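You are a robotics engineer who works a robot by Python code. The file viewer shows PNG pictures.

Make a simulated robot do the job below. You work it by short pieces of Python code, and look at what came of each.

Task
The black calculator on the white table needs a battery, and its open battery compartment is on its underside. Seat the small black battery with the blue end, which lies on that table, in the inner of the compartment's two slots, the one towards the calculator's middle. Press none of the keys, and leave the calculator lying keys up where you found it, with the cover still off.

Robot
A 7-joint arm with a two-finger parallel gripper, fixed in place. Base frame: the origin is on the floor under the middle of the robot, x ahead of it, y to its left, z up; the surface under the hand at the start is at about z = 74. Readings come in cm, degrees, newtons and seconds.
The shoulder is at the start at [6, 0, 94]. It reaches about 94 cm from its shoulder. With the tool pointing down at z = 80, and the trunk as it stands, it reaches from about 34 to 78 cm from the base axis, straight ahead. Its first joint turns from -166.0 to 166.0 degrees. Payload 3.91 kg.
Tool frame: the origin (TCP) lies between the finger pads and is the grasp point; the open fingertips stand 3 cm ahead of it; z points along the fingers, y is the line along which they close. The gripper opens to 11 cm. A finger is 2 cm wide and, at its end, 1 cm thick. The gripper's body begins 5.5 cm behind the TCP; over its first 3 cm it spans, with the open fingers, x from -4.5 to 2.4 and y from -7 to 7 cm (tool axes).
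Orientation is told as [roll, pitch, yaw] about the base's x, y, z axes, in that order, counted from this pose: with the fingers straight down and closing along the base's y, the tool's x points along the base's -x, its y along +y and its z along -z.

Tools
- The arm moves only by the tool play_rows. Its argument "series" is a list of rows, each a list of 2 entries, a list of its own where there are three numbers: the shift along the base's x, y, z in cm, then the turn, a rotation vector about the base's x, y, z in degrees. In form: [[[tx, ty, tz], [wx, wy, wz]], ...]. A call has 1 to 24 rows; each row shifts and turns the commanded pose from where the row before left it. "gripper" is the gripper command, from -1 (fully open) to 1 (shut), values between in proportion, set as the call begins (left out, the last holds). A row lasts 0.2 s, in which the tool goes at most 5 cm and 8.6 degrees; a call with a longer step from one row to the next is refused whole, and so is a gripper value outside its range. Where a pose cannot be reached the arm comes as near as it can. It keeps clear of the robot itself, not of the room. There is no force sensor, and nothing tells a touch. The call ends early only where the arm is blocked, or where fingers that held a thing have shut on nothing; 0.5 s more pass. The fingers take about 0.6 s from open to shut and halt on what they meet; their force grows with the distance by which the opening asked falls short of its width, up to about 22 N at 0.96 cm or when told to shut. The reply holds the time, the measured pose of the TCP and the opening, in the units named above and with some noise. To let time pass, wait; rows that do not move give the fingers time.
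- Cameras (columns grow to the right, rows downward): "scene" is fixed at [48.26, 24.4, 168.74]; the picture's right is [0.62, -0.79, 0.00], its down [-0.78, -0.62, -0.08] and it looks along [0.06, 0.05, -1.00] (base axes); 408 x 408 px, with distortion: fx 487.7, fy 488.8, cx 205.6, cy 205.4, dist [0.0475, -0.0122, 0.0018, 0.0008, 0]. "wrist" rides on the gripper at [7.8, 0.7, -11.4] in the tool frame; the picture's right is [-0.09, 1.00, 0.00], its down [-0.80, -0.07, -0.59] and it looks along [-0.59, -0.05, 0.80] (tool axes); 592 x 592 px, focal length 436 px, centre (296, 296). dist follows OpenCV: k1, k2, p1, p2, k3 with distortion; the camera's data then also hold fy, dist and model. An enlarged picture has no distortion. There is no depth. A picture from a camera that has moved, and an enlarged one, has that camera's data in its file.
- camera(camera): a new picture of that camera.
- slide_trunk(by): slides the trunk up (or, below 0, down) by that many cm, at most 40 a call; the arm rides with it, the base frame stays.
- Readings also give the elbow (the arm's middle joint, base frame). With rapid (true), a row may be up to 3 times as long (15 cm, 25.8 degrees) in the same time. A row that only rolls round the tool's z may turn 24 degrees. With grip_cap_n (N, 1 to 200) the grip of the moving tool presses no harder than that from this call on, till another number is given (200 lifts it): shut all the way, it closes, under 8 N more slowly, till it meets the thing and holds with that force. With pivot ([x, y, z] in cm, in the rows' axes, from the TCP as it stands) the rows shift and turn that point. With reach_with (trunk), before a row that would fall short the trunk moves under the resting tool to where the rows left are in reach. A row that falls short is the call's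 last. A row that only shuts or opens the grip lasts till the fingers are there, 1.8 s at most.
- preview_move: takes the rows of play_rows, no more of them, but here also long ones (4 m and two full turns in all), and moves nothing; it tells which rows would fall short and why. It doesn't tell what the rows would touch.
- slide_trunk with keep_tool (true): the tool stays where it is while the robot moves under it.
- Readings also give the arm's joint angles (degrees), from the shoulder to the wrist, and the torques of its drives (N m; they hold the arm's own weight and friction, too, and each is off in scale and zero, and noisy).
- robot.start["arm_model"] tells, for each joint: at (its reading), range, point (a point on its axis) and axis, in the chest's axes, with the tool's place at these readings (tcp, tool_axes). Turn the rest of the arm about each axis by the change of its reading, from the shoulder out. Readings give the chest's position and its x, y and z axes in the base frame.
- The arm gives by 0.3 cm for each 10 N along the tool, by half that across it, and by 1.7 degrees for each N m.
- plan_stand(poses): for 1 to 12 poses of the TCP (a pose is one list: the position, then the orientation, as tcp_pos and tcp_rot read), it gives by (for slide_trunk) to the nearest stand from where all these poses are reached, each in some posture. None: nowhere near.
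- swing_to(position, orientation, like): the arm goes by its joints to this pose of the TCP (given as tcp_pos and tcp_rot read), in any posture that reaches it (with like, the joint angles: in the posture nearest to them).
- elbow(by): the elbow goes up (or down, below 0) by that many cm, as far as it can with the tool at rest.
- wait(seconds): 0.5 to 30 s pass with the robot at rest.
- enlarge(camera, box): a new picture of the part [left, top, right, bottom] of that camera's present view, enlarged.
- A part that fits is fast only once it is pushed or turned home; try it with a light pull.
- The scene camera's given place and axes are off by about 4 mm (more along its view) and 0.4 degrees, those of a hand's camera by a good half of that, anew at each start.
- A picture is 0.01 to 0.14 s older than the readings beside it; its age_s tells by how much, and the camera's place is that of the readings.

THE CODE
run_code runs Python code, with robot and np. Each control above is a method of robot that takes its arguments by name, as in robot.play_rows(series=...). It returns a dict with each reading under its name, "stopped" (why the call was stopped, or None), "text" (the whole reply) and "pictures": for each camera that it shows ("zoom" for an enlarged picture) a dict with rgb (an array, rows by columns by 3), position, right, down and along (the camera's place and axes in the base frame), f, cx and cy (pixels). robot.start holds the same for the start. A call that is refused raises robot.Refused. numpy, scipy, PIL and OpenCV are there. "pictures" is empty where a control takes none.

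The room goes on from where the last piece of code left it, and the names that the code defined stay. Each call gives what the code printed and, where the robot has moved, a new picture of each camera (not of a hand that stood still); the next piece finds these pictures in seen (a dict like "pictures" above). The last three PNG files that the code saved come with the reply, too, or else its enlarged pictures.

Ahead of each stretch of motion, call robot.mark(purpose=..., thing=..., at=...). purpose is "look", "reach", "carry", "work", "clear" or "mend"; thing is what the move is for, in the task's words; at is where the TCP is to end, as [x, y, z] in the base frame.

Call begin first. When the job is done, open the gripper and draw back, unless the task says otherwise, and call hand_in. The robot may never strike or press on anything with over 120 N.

Request:
begin()

```text
The code runs in /workdir/runs/start0.
clock: 0.0
tcp_pos: [27.3, 40.3, 105.11]
tcp_rot: [0.0, 0.0, 0.0]
grip_width: 10.98
joint angles: [-40.7, 11.5, 25.3, 93.8, -5.0, 75.8, 66.8]
joint torques: [-0.6, -13.24, 1.54, -8.56, -0.04, -0.07, -0.03]
elbow: [13.37, 8.44, 130.48]
trunk travel left (down, up): [-38.5, 22.5]
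chest position: [-0.04, -0.03, 93.94]
chest axes: [[1.0, 0.0004, 0.0], [-0.0004, 1.0, -0.0002], [0.0, 0.0002, 1.0]]
at 0 s; pictures: scene, wrist
```

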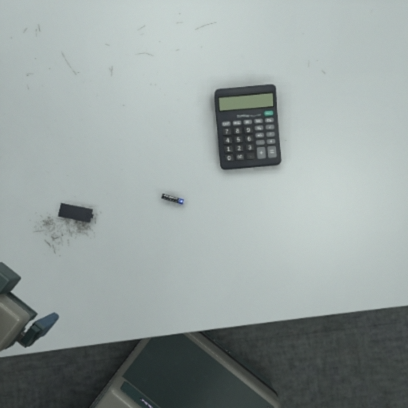

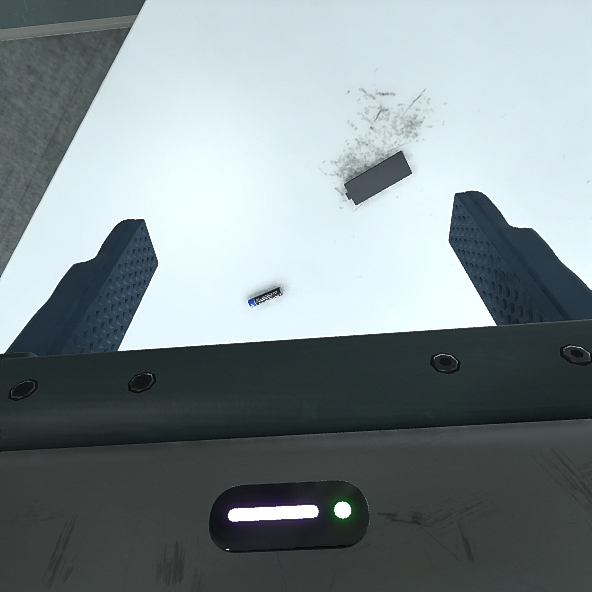

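```python
import json
from PIL import Image
print({k:v for k,v in robot.start.items() if k not in ('pictures',)})
for c,p in robot.start['pictures'].items():
    print(c,{k:(v if k!='rgb' else v.shape) for k,v in p.items()})
z1=robot.enlarge(camera='scene',box=[195,75,300,180])
z2=robot.enlarge(camera='scene',box=[140,165,208,233])
z3=robot.enlarge(camera='wrist',box=[215,245,315,345])
for z in (z1,z2,z3):
    print({k:(v if k!='rgb' else v.shape) for k,v in z['pictures']['zoom'].items()})
```

```text
{'stopped': None, 'text': 'clock: 0.0\ntcp_pos: [27.3, 40.3, 105.11]\ntcp_rot: [0.0, 0.0, 0.0]\ngrip_width: 10.98\njoint angles: [-40.7, 11.5, 25.3, 93.8, -5.0, 75.8, 66.8]\njoint torques: [-0.6, -13.24, 1.54, -8.56, -0.04, -0.07, -0.03]\nelbow: [13.37, 8.44, 130.48]\ntrunk travel left (down, up): [-38.5, 22.5]\nchest position: [-0.04, -0.03, 93.94]\nchest axes: [[1.0, 0.0004, 0.0], [-0.0004, 1.0, -0.0002], [0.0, 0.0002, 1.0]]', 'clock': 0.0, 'tcp_pos': [27.3, 40.3, 105.11], 'tcp_rot': [0.0, 0.0, 0.0], 'grip_width': 10.98, 'joint angles': [-40.7, 11.5, 25.3, 93.8, -5.0, 75.8, 66.8], 'joint torques': [-0.6, -13.24, 1.54, -8.56, -0.04, -0.07, -0.03], 'elbow': [13.37, 8.44, 130.48], 'trunk travel left (down, up)': [-38.5, 22.5], 'chest position': [-0.04, -0.03, 93.94], 'chest axes': [[1.0, 0.0004, 0.0], [-0.0004, 1.0, -0.0002], [0.0, 0.0002, 1.0]], 'arm_model': {'at': [-40.66, 11.52, 25.3, 93.82, -5.04, 75.78, 66.76], 'range': [[-164.0, 164.0], [-84.0, 118.0], [-147.0, 147.0], [2.0, 147.0], [-164.0, 164.0], [-115.0, 115.0], [-172.0, 172.0]], 'point': [[6.0, -0.02, -15.99], [6.0, -0.02, 0.01], [7.73, 1.46, 11.18], [13.24, 8.33, 36.56], [18.2, 19.02, 37.47], [27.3, 40.22, 31.63], [27.3, 40.22, 24.63]], 'axis': [[0.0, 0.0002, -1.0], [-0.6516, 0.7585, 0.0001], [0.1514, 0.1299, 0.9799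], [-0.9068, 0.4129, 0.0854], [0.3825, 0.8908, -0.2452], [-0.9188, 0.3946, 0.0003], [-0.0001, 0.0005, -1.0]], 'slides': [False, False, False, False, False, False, False], 'tcp': [27.3, 40.23, 11.13], 'tool_axes': [[-1.0, 0.0001, 0.0001], [0.0001, 1.0, 0.0005], [-0.0001, 0.0005, -1.0]]}}
scene {'position': array([ 48.26,  24.4 , 168.74]), 'right': array([ 0.6194, -0.7851,  0.    ]), 'down': array([-0.7828, -0.6177, -0.0753]), 'along': array([ 0.0591,  0.0466, -0.9972]), 'f': 487.7, 'cx': 205.6, 'cy': 205.4, 'fy': 488.8, 'dist': array([ 0.0475, -0.0122,  0.0018,  0.0008,  0.    ]), 'model': 'radial', 'age_s': 0.123, 'rgb': (408, 408, 3)}
wrist {'position': array([ 19.56,  40.91, 116.46]), 'right': array([ 8.650e-02,  9.962e-01, -6.000e-04]), 'down': array([ 0.8008, -0.0691,  0.5949]), 'along': array([ 0.5926, -0.0519, -0.8038]), 'f': 435.5, 'cx': 296.0, 'cy': 296.0, 'age_s': 0.109, 'rgb': (592, 592, 3)}
{'position': array([ 48.26,  24.4 , 168.74]), 'right': array([ 0.6194, -0.7851,  0.    ]), 'down': array([-0.7828, -0.6177, -0.0753]), 'along': array([ 0.0591,  0.0466, -0.9972]), 'f': 1898.9, 'cx': 41.3, 'cy': 505.9, 'age_s': 0.123, 'rgb': (408, 408, 3)}
{'position': array([ 48.26,  24.4 , 168.74]), 'right': array([ 0.6194, -0.7851,  0.    ]), 'down': array([-0.7828, -0.6177, -0.0753]), 'along': array([ 0.0591,  0.0466, -0.9972]), 'f': 2926.3, 'cx': 393.6, 'cy': 242.2, 'age_s': 0.123, 'rgb': (408, 408, 3)}
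{'position': array([ 19.56,  40.91, 116.46]), 'right': array([ 8.650e-02,  9.962e-01, -6.000e-04]), 'down': array([ 0.8008, -0.0691,  0.5949]), 'along': array([ 0.5926, -0.0519, -0.8038]), 'f': 2577.9, 'cx': 479.5, 'cy': 301.9, 'age_s': 0.109, 'rgb': (592, 592, 3)}
at 0 s; pictures: 002_zoom.png, 003_zoom.png, 004_zoom.png
```

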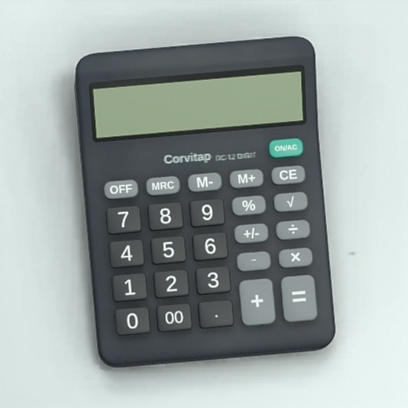

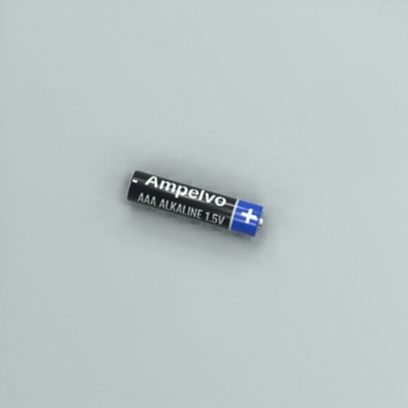

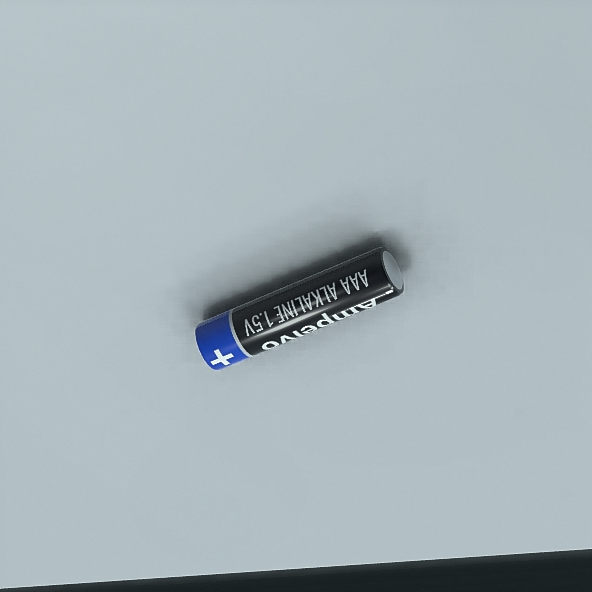

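```python
import cv2
from scipy.spatial.transform import Rotation as Rot
np.set_printoptions(precision=2,suppress=True,linewidth=150)
def ray(p,u,v):
    if 'dist' in p:
        K=np.array([[p['f'],0,p['cx']],[0,p.get('fy',p['f']),p['cy']],[0,0,1]])
        x,y=cv2.undistortPoints(np.array([[[u,v]]],float),K,np.array(p['dist']))[0,0]
    else:
        x,y=(u-p['cx'])/p['f'],(v-p['cy'])/p['f']
    d=np.array(p['along'])+x*np.array(p['right'])+y*np.array(p['down'])
    return np.array(p['position'],float),d/np.linalg.norm(d)
def onz(p,u,v,z):
    o,d=ray(p,u,v); return o+d*(z-o[2])/d[2]
def tri(obs):
    A=np.zeros((3,3));b=np.zeros(3);rs=[]
    for p,u,v in obs:
        o,d=ray(p,u,v);M=np.eye(3)-np.outer(d,d);A+=M;b+=M@o;rs.append((o,M))
    X=np.linalg.solve(A,b)
    return X,[float(np.linalg.norm(M@(X-o))) for o,M in rs]
def proj(p,X):
    d=np.array(X,float)-p['position']
    x,y=d@p['right']/(d@p['along']),d@p['down']/(d@p['along'])
    return np.array([p['cx']+p['f']*x,p['cy']+p.get('fy',p['f'])*y])
S0=robot.start['pictures']['scene'];W0=robot.start['pictures']['wrist']
Z1,Z2,Z3=[z['pictures']['zoom'] for z in (z1,z2,z3)]
print('plus',tri([(Z2,249,216),(Z3,222,358)]))
for uv in [(76,54),(315,35),(337,348),(99,369)]:
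    print(uv,onz(Z1,*uv,75.5))
for uv in [(131,185),(263,223)]: print('bat',onz(Z2,*uv,74.5))
for uv in [(0,357),(200,331),(407,305)]: print('edge',onz(S0,*uv,74))
for uv in [(0,278),(145,0)]: print('edgeW',onz(W0,*uv,74))
print('cover',tri([(S0,61,203),(W0,412,172)]),tri([(S0,58.5,216.5),(W0,402,151)]))
Image.fromarray(S0['rgb']).resize((1224,1224),Image.BICUBIC).save('s.png')
zz=robot.enlarge(camera='scene',box=[208,78,288,158])['pictures']['zoom']
Image.fromarray(zz['rgb']).resize((1224,1224),Image.BICUBIC).save('s2.png')
zz2=robot.enlarge(camera='scene',box=[208,100,288,180])['pictures']['zoom']
Image.fromarray(zz2['rgb']).resize((1224,1224),Image.BICUBIC).save('s3.png')
```

```text
plus (array([51.58, 32.89, 74.43]), [0.12049380099576328, 0.12049380099577203])
(76, 54) [72.7  41.47 75.5 ]
(315, 35) [80.9  32.65 75.5 ]
(337, 348) [69.02 22.11 75.5 ]
(99, 369) [60.89 30.72 75.5 ]
bat [50.04 36.62 74.5 ]
bat [51.72 32.5  74.5 ]
edge [ 7.54 41.56 74.  ]
edge [34.44 14.86 74.  ]
edge [ 62.72 -12.88  74.  ]
edgeW [45.24  3.67 74.  ]
edgeW [20.2 28.6 74. ]
cover (array([36.77, 51.31, 73.28]), [0.06172271598863742, 0.061722715988642755]) (array([34.46, 50.06, 73.42]), [0.021869169493719257, 0.021869169493728722])
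at 0 s; pictures: s.png, s2.png, s3.png
```

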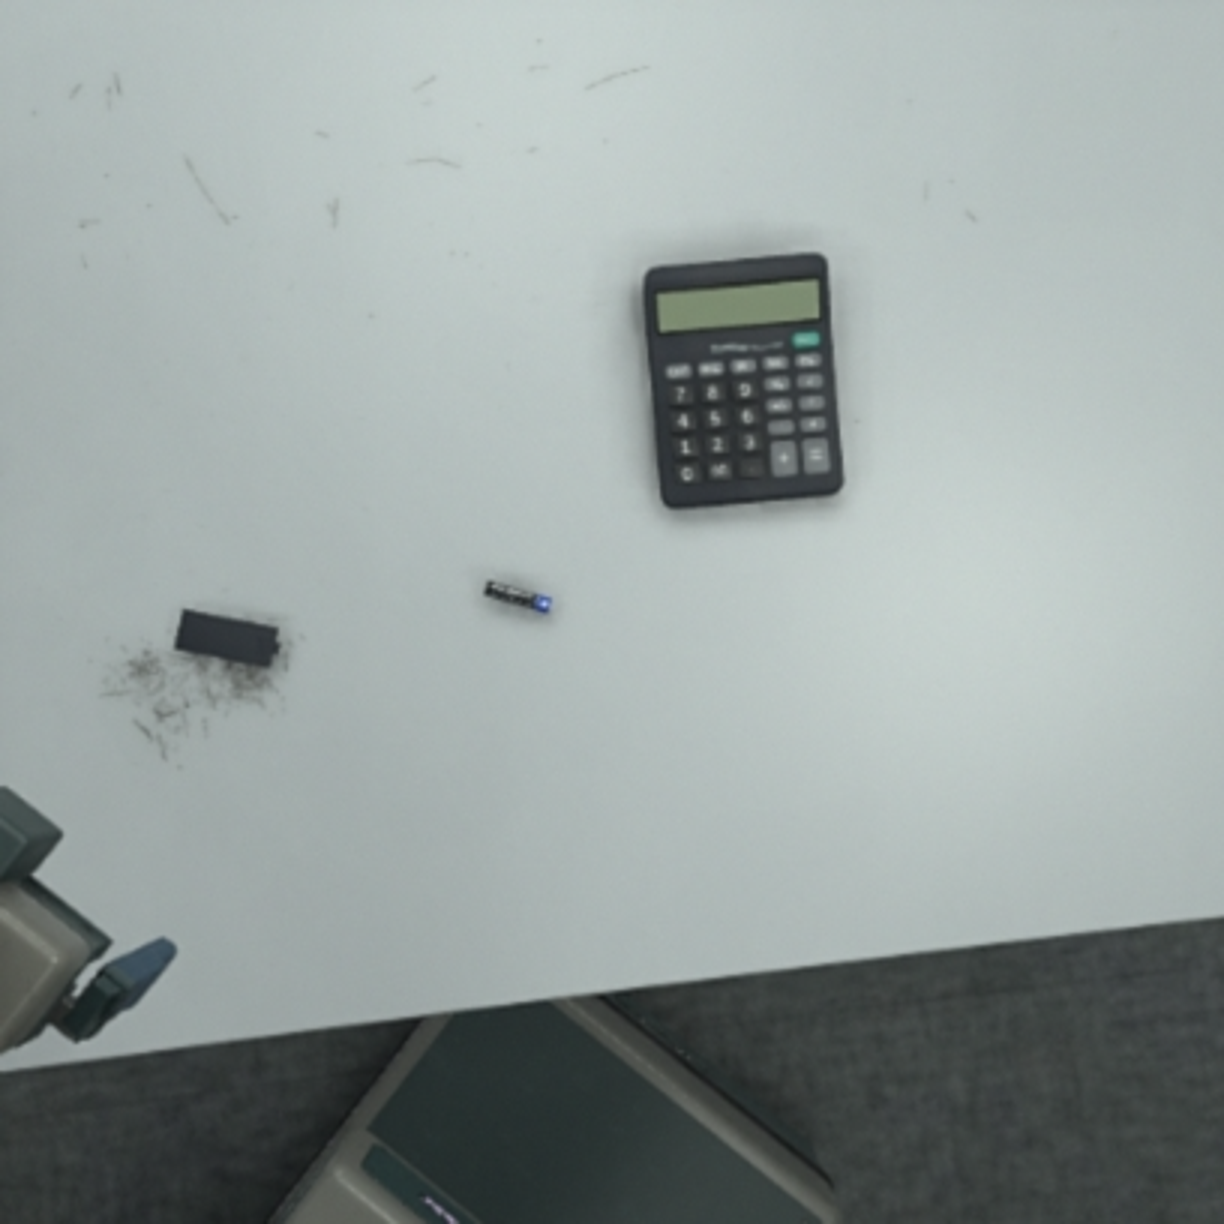

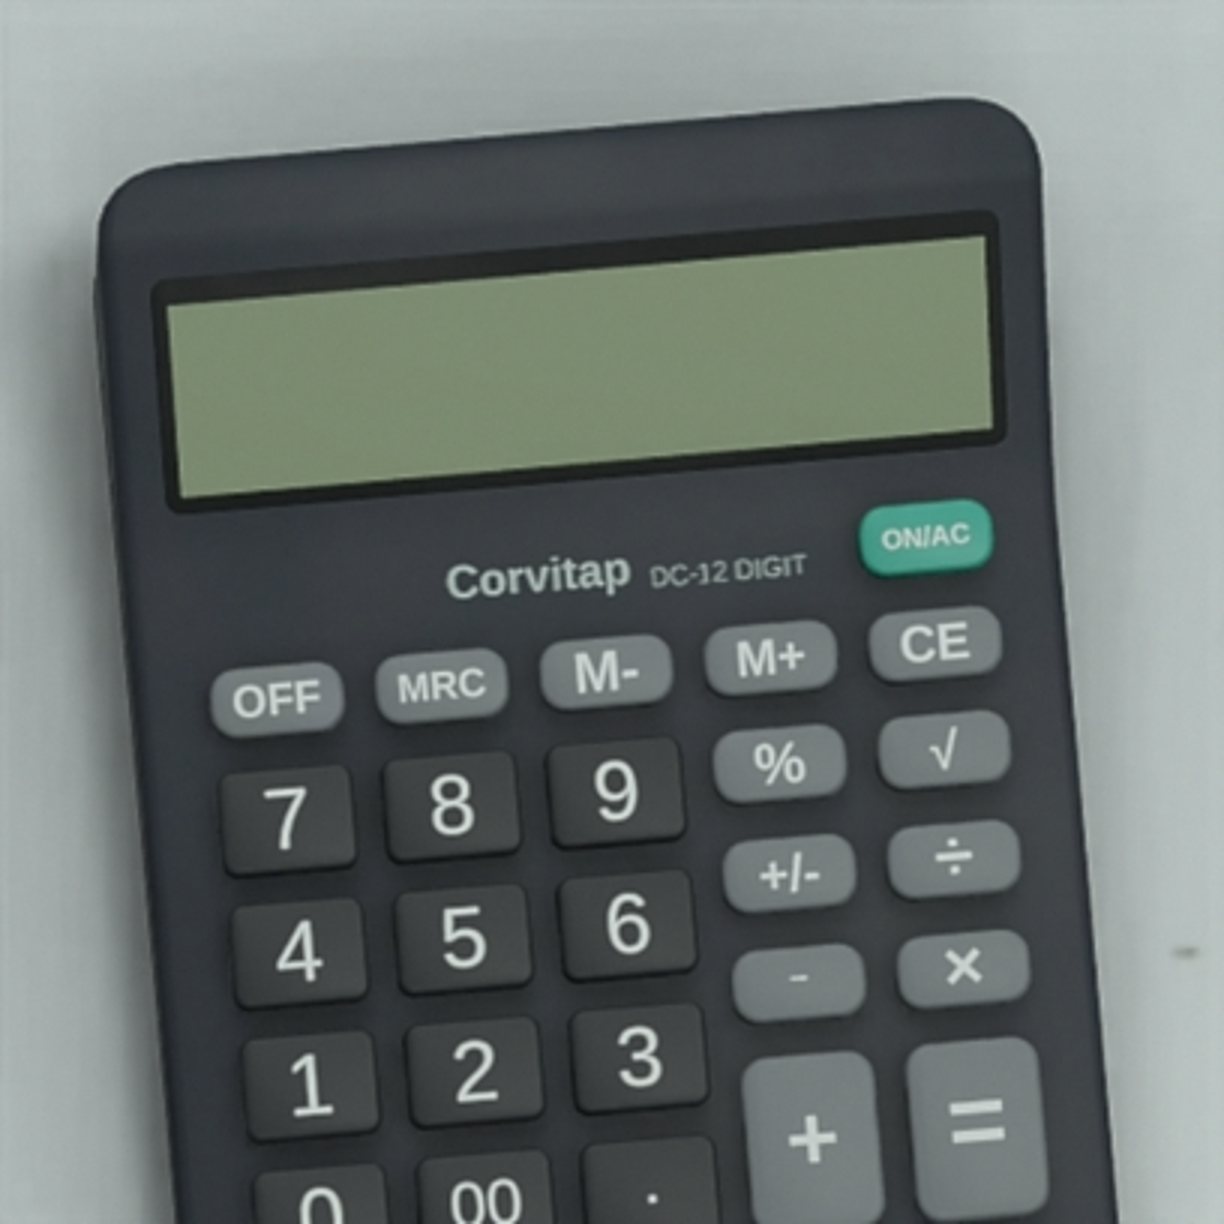

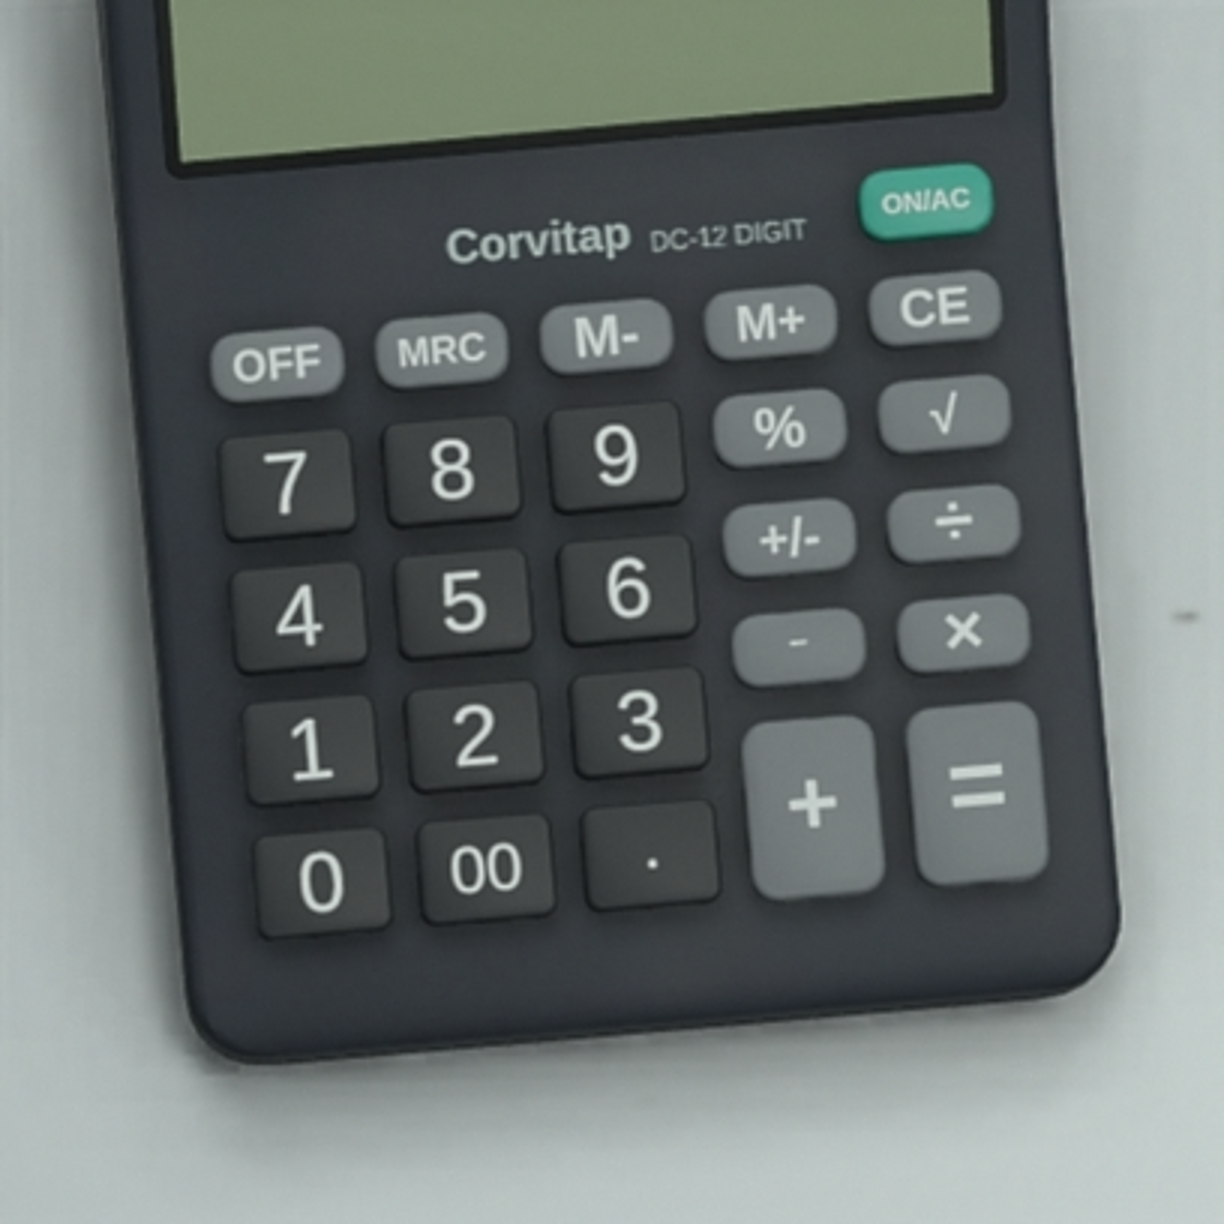

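```python
R0=np.diag([-1.,1,-1])
def Rrpy(r): return Rot.from_euler('xyz',r,degrees=True).as_matrix()@R0
def rpyR(R): return Rot.from_matrix(R@R0.T).as_euler('xyz',degrees=True)
def rv(v): return Rot.from_rotvec(np.array(v,float),degrees=True).as_matrix()
cmd={'p':np.array(robot.start['tcp_pos']),'R':Rrpy(robot.start['tcp_rot'])}
last=robot.start
# camera in tool frame
_R=Rrpy(robot.start['tcp_rot']);_p=np.array(robot.start['tcp_pos'])
CAM={k:_R.T@W0[k] for k in('right','down','along')};CAM['position']=_R.T@(W0['position']-_p)
def camat(p,R):
    d={k:R@CAM[k] for k in('right','down','along')};d['position']=np.array(p)+R@CAM['position'];d.update(f=435.5,cx=296,cy=296);return d
def rows_from(poses,p0=None,R_0=None):
    p=cmd['p'] if p0 is None else p0;R=cmd['R'] if R_0 is None else R_0;out=[]
    for q,Q in poses:
        out.append([[float(x) for x in (np.array(q)-p)],[float(x) for x in Rot.from_matrix(Q@R.T).as_rotvec(degrees=True)]]);p,R=np.array(q),Q
    return out
def seg(p0,Ra,p1,Rb,v=4.0,w=8.0,ease=True,nmin=1):
    p0=np.array(p0,float);p1=np.array(p1,float)
    r=Rot.from_matrix(Rb@Ra.T).as_rotvec(degrees=True)
    need=max(np.linalg.norm(p1-p0)/v,np.linalg.norm(r)/w)
    n=max(nmin,int(np.ceil(need)))
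    wts=np.ones(n)
    if ease and n>=2:
        wts=np.r_[0.5,np.ones(n-1),0.5]
    s=np.cumsum(wts)/wts.sum()
    return [(p0+(p1-p0)*a,rv(r*a)@Ra) for a in s]
def show(r):
    print('t',r['clock'],'pos',r['tcp_pos'],'rot',r['tcp_rot'],'w',r['grip_width'],'stop',r['stopped']);print('  q',r['joint angles'],'tau',r['joint torques'],' cmd-meas',cmd['p']-np.array(r['tcp_pos']))
def play(poses,quiet=False,**kw):
    global last
    for i in range(0,len(poses),24):
        ch=poses[i:i+24]
        r=robot.play_rows(series=rows_from(ch),**kw);last=r
        cmd['p'],cmd['R']=np.array(ch[-1][0],float),ch[-1][1]
        if r['stopped']:
            print('STOPPED',r['text']);cmd['p'],cmd['R']=np.array(r['tcp_pos']),Rrpy(r['tcp_rot']);break
    if not quiet: show(r)
    return r
def go(p,R=None,v=4.0,w=8.0,nmin=1,**kw):
    return play(seg(cmd['p'],cmd['R'],p,cmd['R'] if R is None else R,v,w,nmin=nmin),**kw)
def prev(poses):
    return robot.preview_move(series=rows_from(poses))['text']
AM=robot.start['arm_model']
def fk(q,chest=np.array([-0.04,-0.03,93.94]),full=False):
    R=np.eye(3);t=np.zeros(3);pts=[];axs=[]
    for i in range(7):
        a=np.array(AM['axis'][i]);a=a/np.linalg.norm(a);c=np.array(AM['point'][i])
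        pts.append(R@c+t+chest);axs.append(R@a)
        Ri=rv(a*(q[i]-AM['at'][i]));t=R@(c-Ri@c)+t;R=R@Ri
    p=R@np.array(AM['tcp'])+t+chest;Q=R@np.array(AM['tool_axes']).T
    return (p,Q,pts,axs) if full else (p,Q)
corners=[[72.7,41.47,77],[80.9,32.65,77],[69.02,22.11,75],[60.89,30.72,74],[72.7,41.47,74]]
pl=np.array([54,43,83.]);Rl=Rrpy([0,-38,-18])
c=camat(pl,Rl);print(c['position'],[proj(c,X) for X in corners])
print(prev([(pl,Rl)]))
```

```text
[41.74 47.62 87.18] [array([366.75, 272.72]), array([298.01, 310.59]), array([128.35, 276.23]), array([145.24, 201.58]), array([362.98, 235.77])]
every row is in reach
at 0 s; pictures: scene, wrist
```

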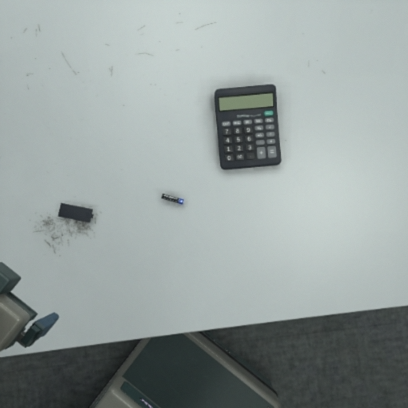

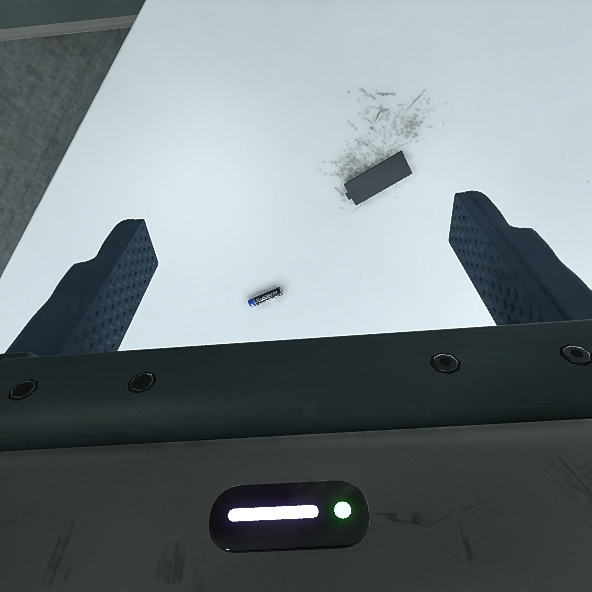

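```python
pl=np.array([56,44,83.]);Rl=Rrpy([0,-36,-22])
robot.mark(purpose='reach',thing='calculator',at=list(pl))
r=go(pl,Rl,v=4.5)
W1=robot.camera(camera='wrist')['pictures']['wrist']
c=np.mean([proj(W1,X) for X in corners[:4]],0);print(c)
W1z=robot.enlarge(camera='wrist',box=[int(c[0]-140),int(c[1]-150),int(c[0]+150),int(c[1]+140)])['pictures']['zoom']
Image.fromarray(W1z['rgb']).resize((1184,1184),Image.BICUBIC).save('a.png')
```

```text
t 2.5 pos [55.84, 43.83, 82.81] rot [-0.2, -35.9, -21.8] w 10.98 stop None
  q [-51.2, 48.7, 0.2, 75.9, -44.7, 53.4, 100.1] tau [-1.04, -23.9, 0.47, -8.12, -0.52, -0.06, -0.06]  cmd-meas [0.16 0.17 0.19]
[231.59 271.66]
at 2 s; pictures: scene, wrist, a.png
```

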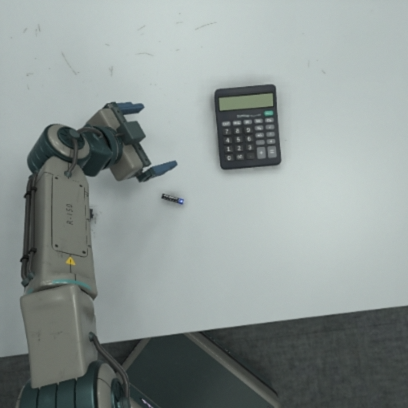

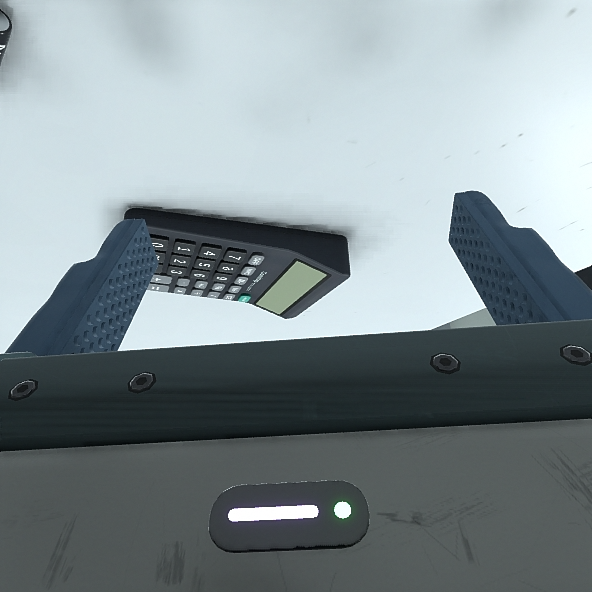

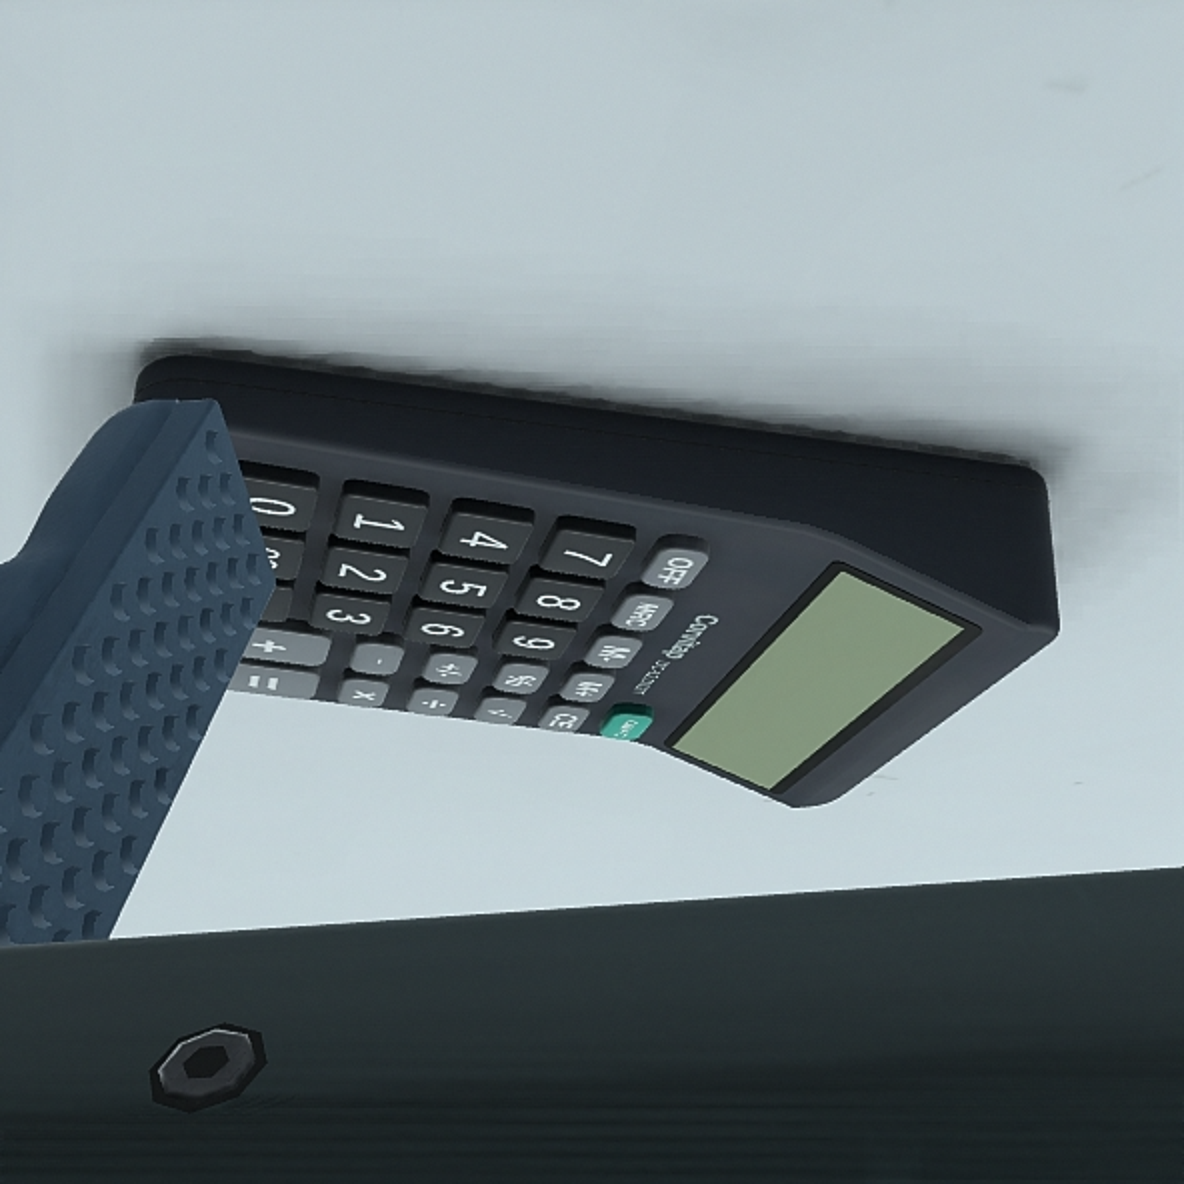

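```python
def s3(u,v): return ((u+.5)/3-.5,(v+.5)/3-.5)
def s2(u,v): return ((u+.5)/2-.5,(v+.5)/2-.5)
pairs={'dBL':((181,497),(843,573)),'dTL':((167,306),(964,628)),'dTR':((985,236),(770,789)),'dBR':((993,428),(673,745)),
'OFF':((277,697),(677,572)),'7':((287,817),(587,558)),'4':((299,951),(483,541)),'1':((311,1083),(378,524)),'ON':((926,536),(630,727)),'9':((616,789),(533,643)),'3':((640,1056),(345,618))}
P={}
for k,(a,b) in pairs.items():
    P[k],e=tri([(zz,*s3(*a)),(W1z,*s2(*b))]);print(k,P[k],np.round(e,2))
u=P['dBR']-P['dBL']+P['dTR']-P['dTL'];u[2]=0;u/=np.linalg.norm(u);v=np.array([-u[1],u[0],0]);print(u,v,np.degrees(np.arctan2(v[1],v[0])))
def gam(a,g=0.5): return (255*(a/255.)**g).astype(np.uint8)
Wa=robot.enlarge(camera='wrist',box=[240,200,360,320])['pictures']['zoom']
Wb=robot.enlarge(camera='wrist',box=[110,170,230,290])['pictures']['zoom']
Image.fromarray(gam(Wa['rgb'])).resize((1184,1184),Image.BICUBIC).save('a.png')
Image.fromarray(gam(Wb['rgb'])).resize((1184,1184),Image.BICUBIC).save('b.png')
```

```text
dBL [69.72 37.74 76.12] [0.23 0.23]
dTL [71.35 39.25 76.92] [0.24 0.24]
dTR [78.34 31.74 77.  ] [0.26 0.26]
dBR [76.72 30.22 76.11] [0.27 0.27]
OFF [68.46 35.23 75.98] [0.24 0.24]
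7 [67.33 34.19 75.9 ] [0.26 0.26]
4 [66.07 33.02 75.78] [0.27 0.27]
1 [64.85 31.88 75.68] [0.28 0.28]
ON [75.13 30.07 76.07] [0.24 0.24]
9 [70.15 31.14 75.92] [0.28 0.28]
3 [67.66 28.82 75.74] [0.3 0.3]
[ 0.68 -0.73  0.  ] [0.73 0.68 0.  ] 42.97161519177985
at 2 s; pictures: a.png, b.png
```

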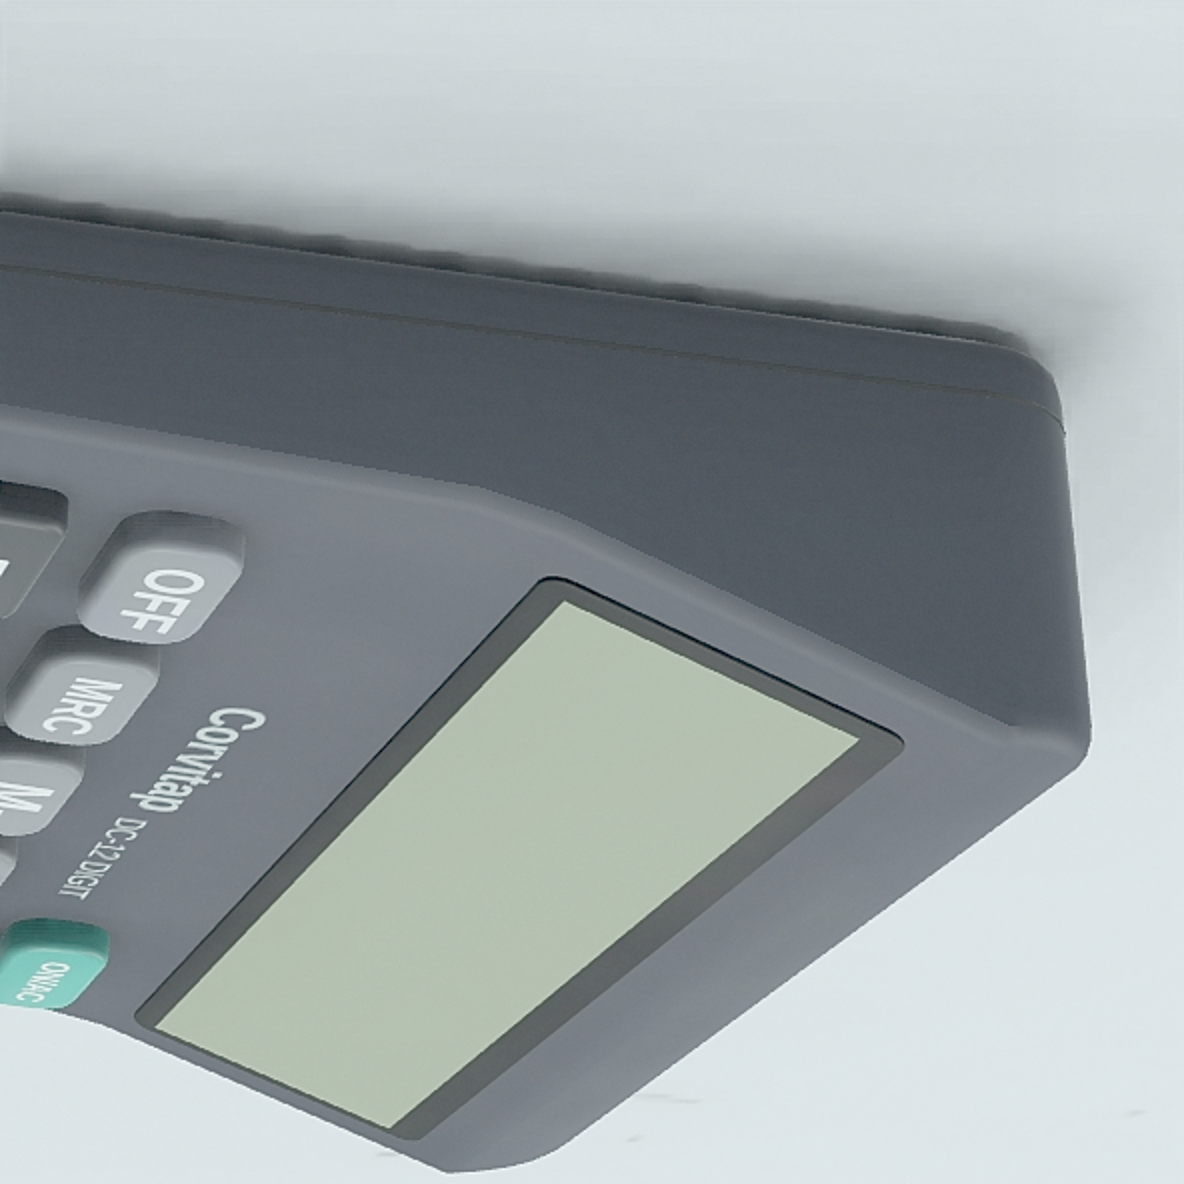

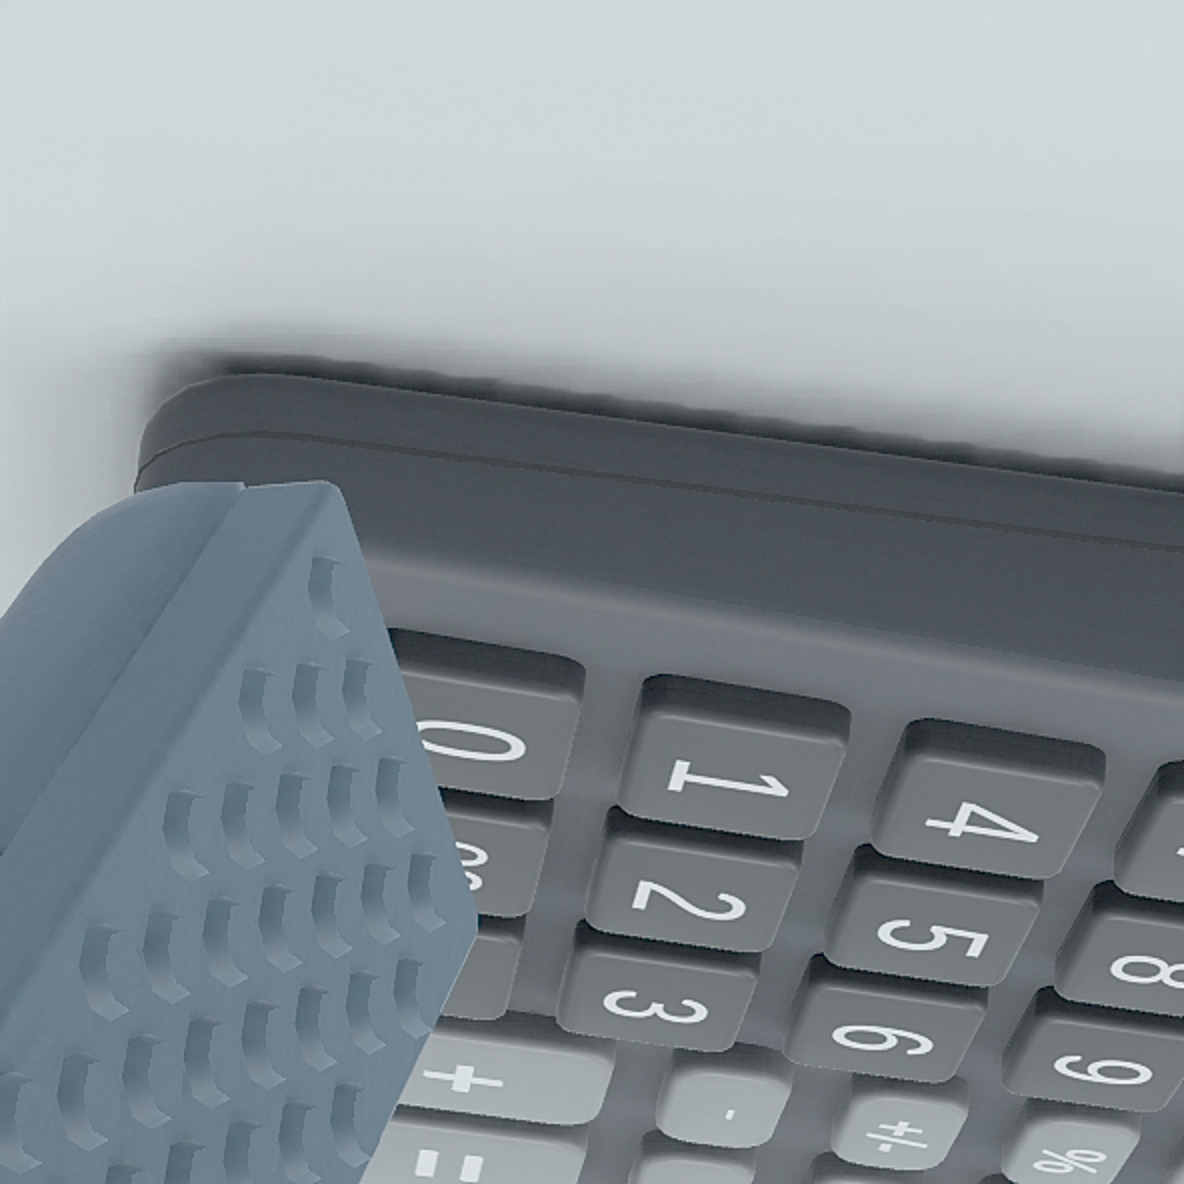

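```python
def onplane(p,uv,X0,n):
    o,d=ray(p,*uv);return o+d*((np.array(X0)-o)@n)/(d@n)
dc=(P['dBL']+P['dBR'])/2
loc=lambda X:np.array([(X-dc)@u,(X-dc)@v,X[2]])
print({k:loc(X) for k,X in P.items()})
for uv,z in [((104,280),77.2),((1041,180),77.2),((1085,800),75.5),((150,800),75.5),((570,130),77.3),((181,497),76.1),((993,428),76.1),((277,665),76),((860,540),76.05)]: print('scene',uv,loc(onz(zz,*s3(*uv),z)))
for uv,z in [((660,1028),75.1),((320,936),75.55)]: print('scene',uv,loc(onz(zz2,*s3(*uv),z)))
for p,uvs in [(Wa,[(0,212),(500,281),(1000,347),(0,415),(480,495),(570,527),(1015,735),(1088,745)]),(Wb,[(270,374),(1180,492),(370,560),(1180,680)])]:
    for uv in uvs: print(uv,loc(onplane(p,s2(*uv),dc-5.9*u,u)))
ct=camat([0,0,0],np.eye(3))
for X in [(1,-5.49,3),(-1,-5.49,3),(1,5.49,3),(-1,5.49,3)]: print(X,proj(ct,X))
Fa=robot.enlarge(camera='wrist',box=[80,200,180,300])['pictures']['zoom']
Fb=robot.enlarge(camera='wrist',box=[430,170,530,270])['pictures']['zoom']
Image.fromarray(np.hstack([gam(Fa['rgb']),gam(Fb['rgb'])])).save('a.png')
```

```text
{'dBL': array([-5.14, -0.  , 76.12]), 'dTL': array([-5.13,  2.22, 76.92]), 'dTR': array([ 5.13,  2.22, 77.  ]), 'dBR': array([ 5.14,  0.  , 76.11]), 'OFF': array([-4.16, -2.63, 75.98]), '7': array([-4.17, -4.17, 75.9 ]), '4': array([-4.17, -5.88, 75.78]), '1': array([-4.17, -7.56, 75.68]), 'ON': array([ 4.16, -1.27, 76.07]), '9': array([-0.01, -4.18, 75.92]), '3': array([-0.02, -7.59, 75.74])}
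scene (104, 280) [-5.98  2.77 77.2 ]
scene (1041, 180) [ 5.8   3.08 77.2 ]
scene (1085, 800) [ 5.91 -4.43 75.5 ]
scene (150, 800) [-5.89 -3.46 75.5 ]
scene (570, 130) [-0.02  4.16 77.3 ]
scene (181, 497) [-5.2   0.23 76.1 ]
scene (993, 428) [ 5.09  0.28 76.1 ]
scene (277, 665) [-4.17 -1.99 76.  ]
scene (860, 540) [ 3.3  -1.01 76.05]
scene (660, 1028) [ -0.05 -11.1   75.1 ]
scene (320, 936) [-4.26 -9.66 75.55]
(0, 212) [-5.9  -4.47 74.01]
(500, 281) [-5.9  -0.92 74.04]
(1000, 347) [-5.9   2.96 74.05]
(0, 415) [-5.9  -4.49 75.49]
(480, 495) [-5.9  -1.15 75.69]
(570, 527) [-5.9  -0.5  75.85]
(1015, 735) [-5.9   2.8  77.08]
(1088, 745) [-5.9   3.38 77.11]
(270, 374) [ -5.9  -10.82  73.99]
(1180, 492) [-5.9  -5.16 73.99]
(370, 560) [ -5.9  -10.18  75.16]
(1180, 680) [-5.9  -5.17 75.35]
(1, -5.49, 3) [145.24 221.3 ]
(-1, -5.49, 3) [160.16 267.45]
(1, 5.49, 3) [451.47 196.88]
(-1, 5.49, 3) [444.85 246.39]
at 2 s; pictures: a.png
```

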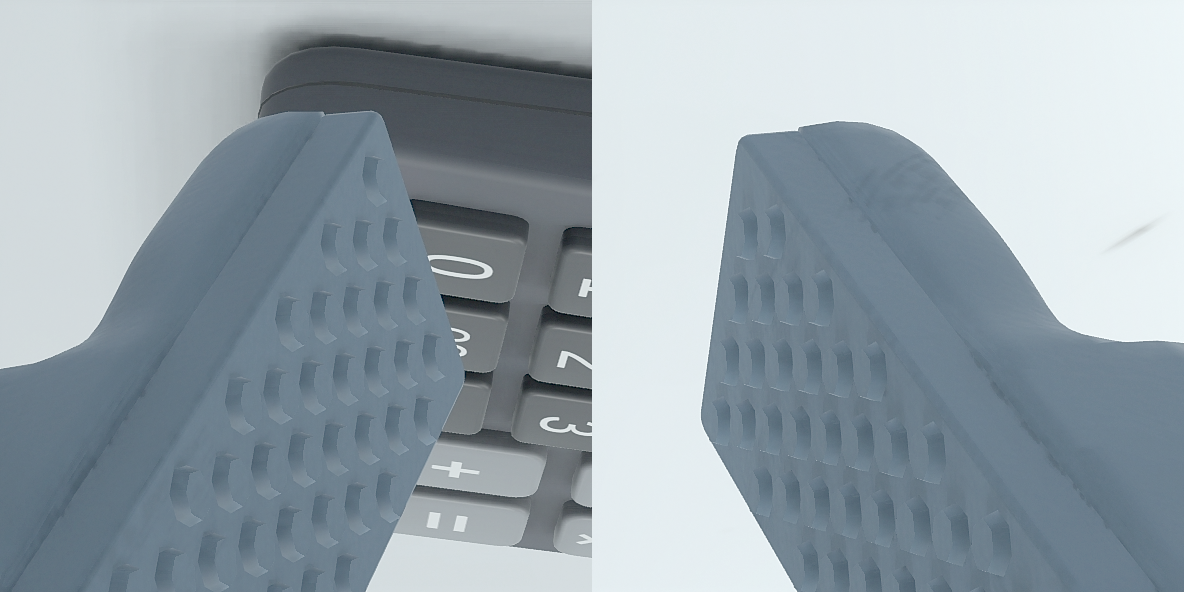

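```python
Z=np.array([0,0,1.])
# table edge from the scene picture (sub-pixel) and the first wrist picture
def edgepts(p,cols,z=73.9,lo=0):
    g=p['rgb'].astype(float).mean(2);out=[]
    for c in cols:
        col=g[lo:,c];d=col[:-1]-col[1:];i=int(np.argmax(np.convolve(d,np.ones(3),'same')))
        w=np.clip(d[i-2:i+3],0,None);r=lo+(np.arange(i-2,i+3)+.5)@w/w.sum();out.append(onz(p,c,r,z))
    return np.array(out)
E=edgepts(S0,range(215,400,8),lo=280)
m=E.mean(0);t=np.linalg.svd(E-m)[2][0];t*=np.sign(t[0]);n=np.array([-t[1],t[0],0]);print(t,n,m@n,np.std((E-m)@n))
g=W0['rgb'].astype(float).mean(2);EW=[]
for r_ in range(50,260,20):
    d=g[r_,1:140]-g[r_,:139];i=int(np.argmax(d[:int(150-r_*0.5)]));EW.append(onz(W0,i+.5,r_,73.9))
print(np.array(EW)@n)
edge_n=34.45
dc0=dc-0.25*v;dc0[2]=73.9;u0,v0=u.copy(),v.copy();yaw0=np.degrees(np.arctan2(v[1],v[0]))
yawE=np.degrees(np.arctan2(-t[1],-t[0]));print(yaw0,yawE)
def dirv(a): return np.array([np.cos(np.radians(a)),np.sin(np.radians(a)),0])
COF=-3.0
def pushpose(c,a,tilt,gap=0,dz=0):
    R=Rrpy([0,-tilt,a]);X=c+dirv(a)*(3.9-COF+gap);X[2]=77.1+dz
    return X-R@np.array([1,0,0.9]),R
c0=dc0+COF*v0
def cpath(L1,L2=30,ds=0.1,slip=12):
    c=c0.copy();out=[(0,c.copy(),yaw0)];N=int((L1+L2)/ds)
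    for i in range(1,N+1):
        s=i*ds;f=np.clip((s-L1)/(N*ds-L1),0,1);a=yaw0+(yawE-yaw0)*f
        c=c-dirv(a-slip*min(1,f*5))*ds;out.append((s,c.copy(),a))
    return out
from scipy.optimize import brentq,least_squares
L1=brentq(lambda L:cpath(L)[-1][1]@n-(edge_n+3.1),0,30);CP=cpath(L1);print(L1,CP[-1],CP[-1][1]@t)
tiltf=lambda s:25-19*min(1,s/25)
cE=CP[-1][1]
Rp=np.array([t,-Z,n]).T;print(np.linalg.det(Rp))
pp=cE-t*2.8;pp=pp-n*(pp@n)+n*(edge_n-3.5);pp[2]=75
seq=[pushpose(c0,yaw0,25,1.0,5),pushpose(c0,yaw0,25,1.0,0)]+[pushpose(c,a,tiltf(s)) for s,c,a in CP[::70]+[CP[-1]]]
seq+=[pushpose(cE,yawE,6,1,5),(pp-6*n+3*Z,Rp),(pp,Rp),(pp+6*Z,Rp),(pp+6*Z,rv(-86*n)@Rp),(pp+6*Z,rv(-172*n)@Rp),(pp,rv(-172*n)@Rp)]
print((rv(-86*n)@Rp)[:,0],pp)
print(prev(seq))
```

```text
[ 0.71 -0.7   0.  ] [0.7  0.71 0.  ] 34.86102380069179 0.00990934395625097
[34.48 34.5  34.52 34.47 34.41 34.43 34.38 34.4  34.33 34.35 34.29]
42.97161519177985 135.39779090132208
12.000000000001133 (42.0, array([56.58, -3.08, 73.9 ]), np.float64(135.39779090132208)) 42.44686937078233
0.9999999999999997
[ 0.05 -0.05  1.  ] [49.96 -5.8  75.  ]
would fall short: row 15, 16, 17 (row 15: joint 2, 7 at its end (1 is at the shoulder); short by 0.4 cm and 54.0 degrees; another posture of the arm reaches the last pose; with reach_with the robot looks for a place from which the rows are in reach)
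at 2 s; pictures: scene, wrist
```

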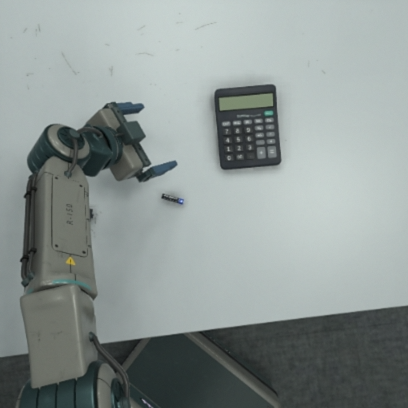

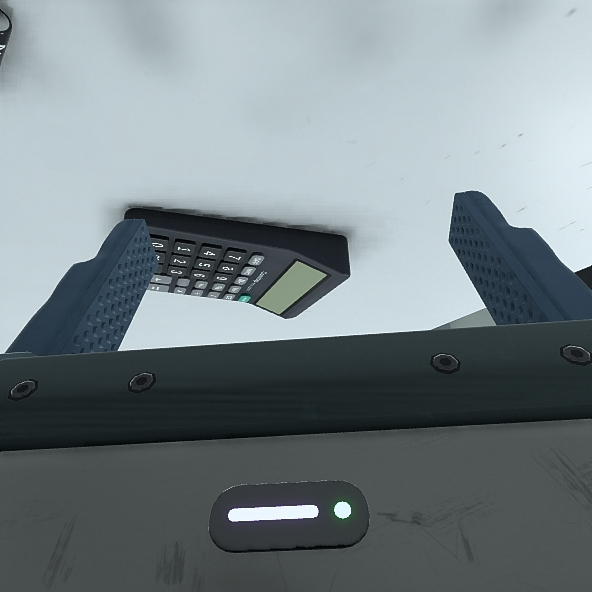

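```python
LO,HI=np.array(AM['range']).T
def ik(p,R,q0,chest=np.array([-0.04,-0.03,93.94]),lim=False):
    q0=np.array(q0,float)
    def f(q):
        a,A=fk(q,chest);return np.r_[a-p,Rot.from_matrix(A@R.T).as_rotvec(degrees=True)*0.5,(q-q0)*0.003,q[2]*0.002]
    s=least_squares(f,np.clip(q0,LO+.1,HI-.1) if lim else q0,bounds=(LO,HI) if lim else (-np.inf,np.inf));return s.x,np.linalg.norm(s.fun[:6])
def track(seq,q=None,p0=None,Ra=None,**kw):
    q=np.array(last['joint angles']) if q is None else q;p0=cmd['p'] if p0 is None else p0;Ra=cmd['R'] if Ra is None else Ra
    for i,(p,R) in enumerate(seq):
        for a,A in seg(p0,Ra,p,R,10,20,ease=False): q,e=ik(a,A,q,**kw)
        print(i+1,np.round(q),round(e,2));p0,Ra=p,R
    return q
seq2=seq[:-3]+[(pp+12*Z,rv(94*n)@Rp),(pp+6*Z,rv(188*n)@Rp),(pp,rv(188*n)@Rp)]
track(seq2);print(prev(seq2))
```

```text
1 [-19.  71.  29.  30. -22.  58. -12.] 0.01
2 [-20.  73.  24.  33. -18.  52. -13.] 0.0
3 [-19.  69.  20.  40. -14.  48. -13.] 0.0
4 [-16.  58.  17.  63. -11.  42. -13.] 0.0
5 [-13.  50.  16.  78.  -9.  40. -20.] 0.0
6 [-10.  43.  18.  92.  -8.  40. -42.] 0.0
7 [ -4.  36.  19. 105.  -8.  38. -66.] 0.0
8 [  5.  32.  19. 113.  -7.  38. -96.] 0.0
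9 [  13.   32.   18.  113.   -8.   41. -127.] 0.0
10 [  11.   32.   16.  113.   -6.   41. -128.] 0.0
11 [  10.   26.   14.  113.   -2.   47. -130.] 0.0
12 [ 105.   97.   66.  128.   16.   22. -219.] 0.0
13 [  96.  104.   66.  125.   16.   15. -223.] 0.0
14 [  96.   99.   72.  129.   22.   13. -221.] 0.0
15 [  89.   70.   65.  132.   78.   33. -166.] 0.0
16 [ 64.  56.  32. 129.  90.  64. -83.] 0.0
17 [ 59.  64.  26. 125.  90.  67. -88.] 0.0
every row is in reach
at 2 s; pictures: scene, wrist
```

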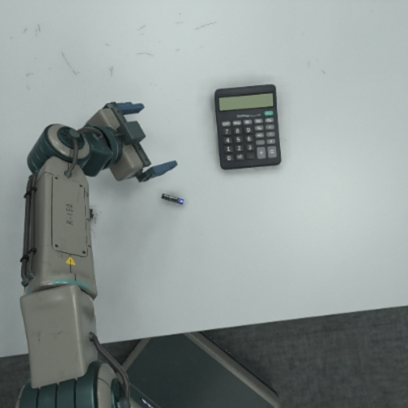

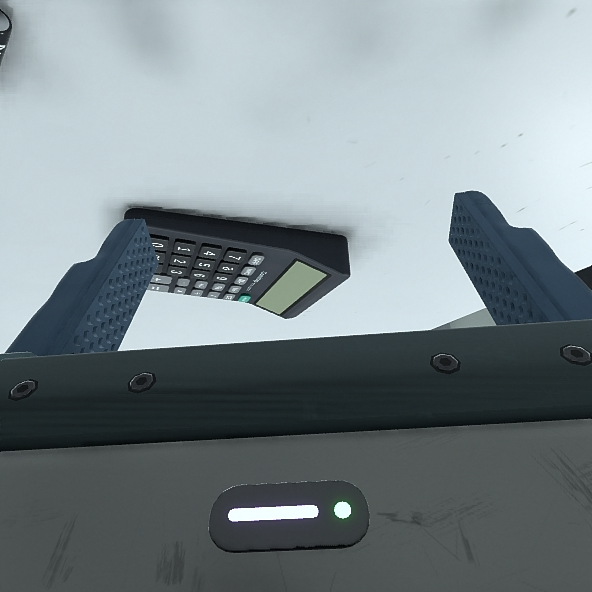

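```python
Rp=np.array([-t,Z,n]).T
seq3=seq[:11]+[(pp-6*n+3*Z,Rp),(pp,Rp),(pp+6*Z,Rp),(pp+14*Z,rv(94*n)@Rp),(pp+6*Z,rv(188*n)@Rp),(pp,rv(188*n)@Rp)]
print((rv(94*n)@Rp)[:,0])
track(seq3);print(prev(seq3))
```

```text
[ 0.05 -0.05  1.  ]
1 [-19.  71.  29.  30. -22.  58. -12.] 0.01
2 [-20.  73.  24.  33. -18.  52. -13.] 0.0
3 [-19.  69.  20.  40. -14.  48. -13.] 0.0
4 [-16.  58.  17.  63. -11.  42. -13.] 0.0
5 [-13.  50.  16.  78.  -9.  40. -20.] 0.0
6 [-10.  43.  18.  92.  -8.  40. -42.] 0.0
7 [ -4.  36.  19. 105.  -8.  38. -66.] 0.0
8 [  5.  32.  19. 113.  -7.  38. -96.] 0.0
9 [  13.   32.   18.  113.   -8.   41. -127.] 0.0
10 [  11.   32.   16.  113.   -6.   41. -128.] 0.0
11 [  10.   26.   14.  113.   -2.   47. -130.] 0.0
12 [ 46.  54.   2. 128.  90.  88. -92.] 0.0
13 [ 40.  59.   6. 125.  98.  86. -95.] 0.0
14 [ 40.  49.   5. 129.  99.  86. -89.] 0.0
15 [ 39.  36.   5. 133.  99.  85.  15.] 0.0
16 [ 39.  49.   4. 129.  99.  86.  99.] 0.0
17 [ 38.  59.   3. 125.  99.  88.  94.] 0.0
every row is in reach
at 2 s; pictures: scene, wrist
```

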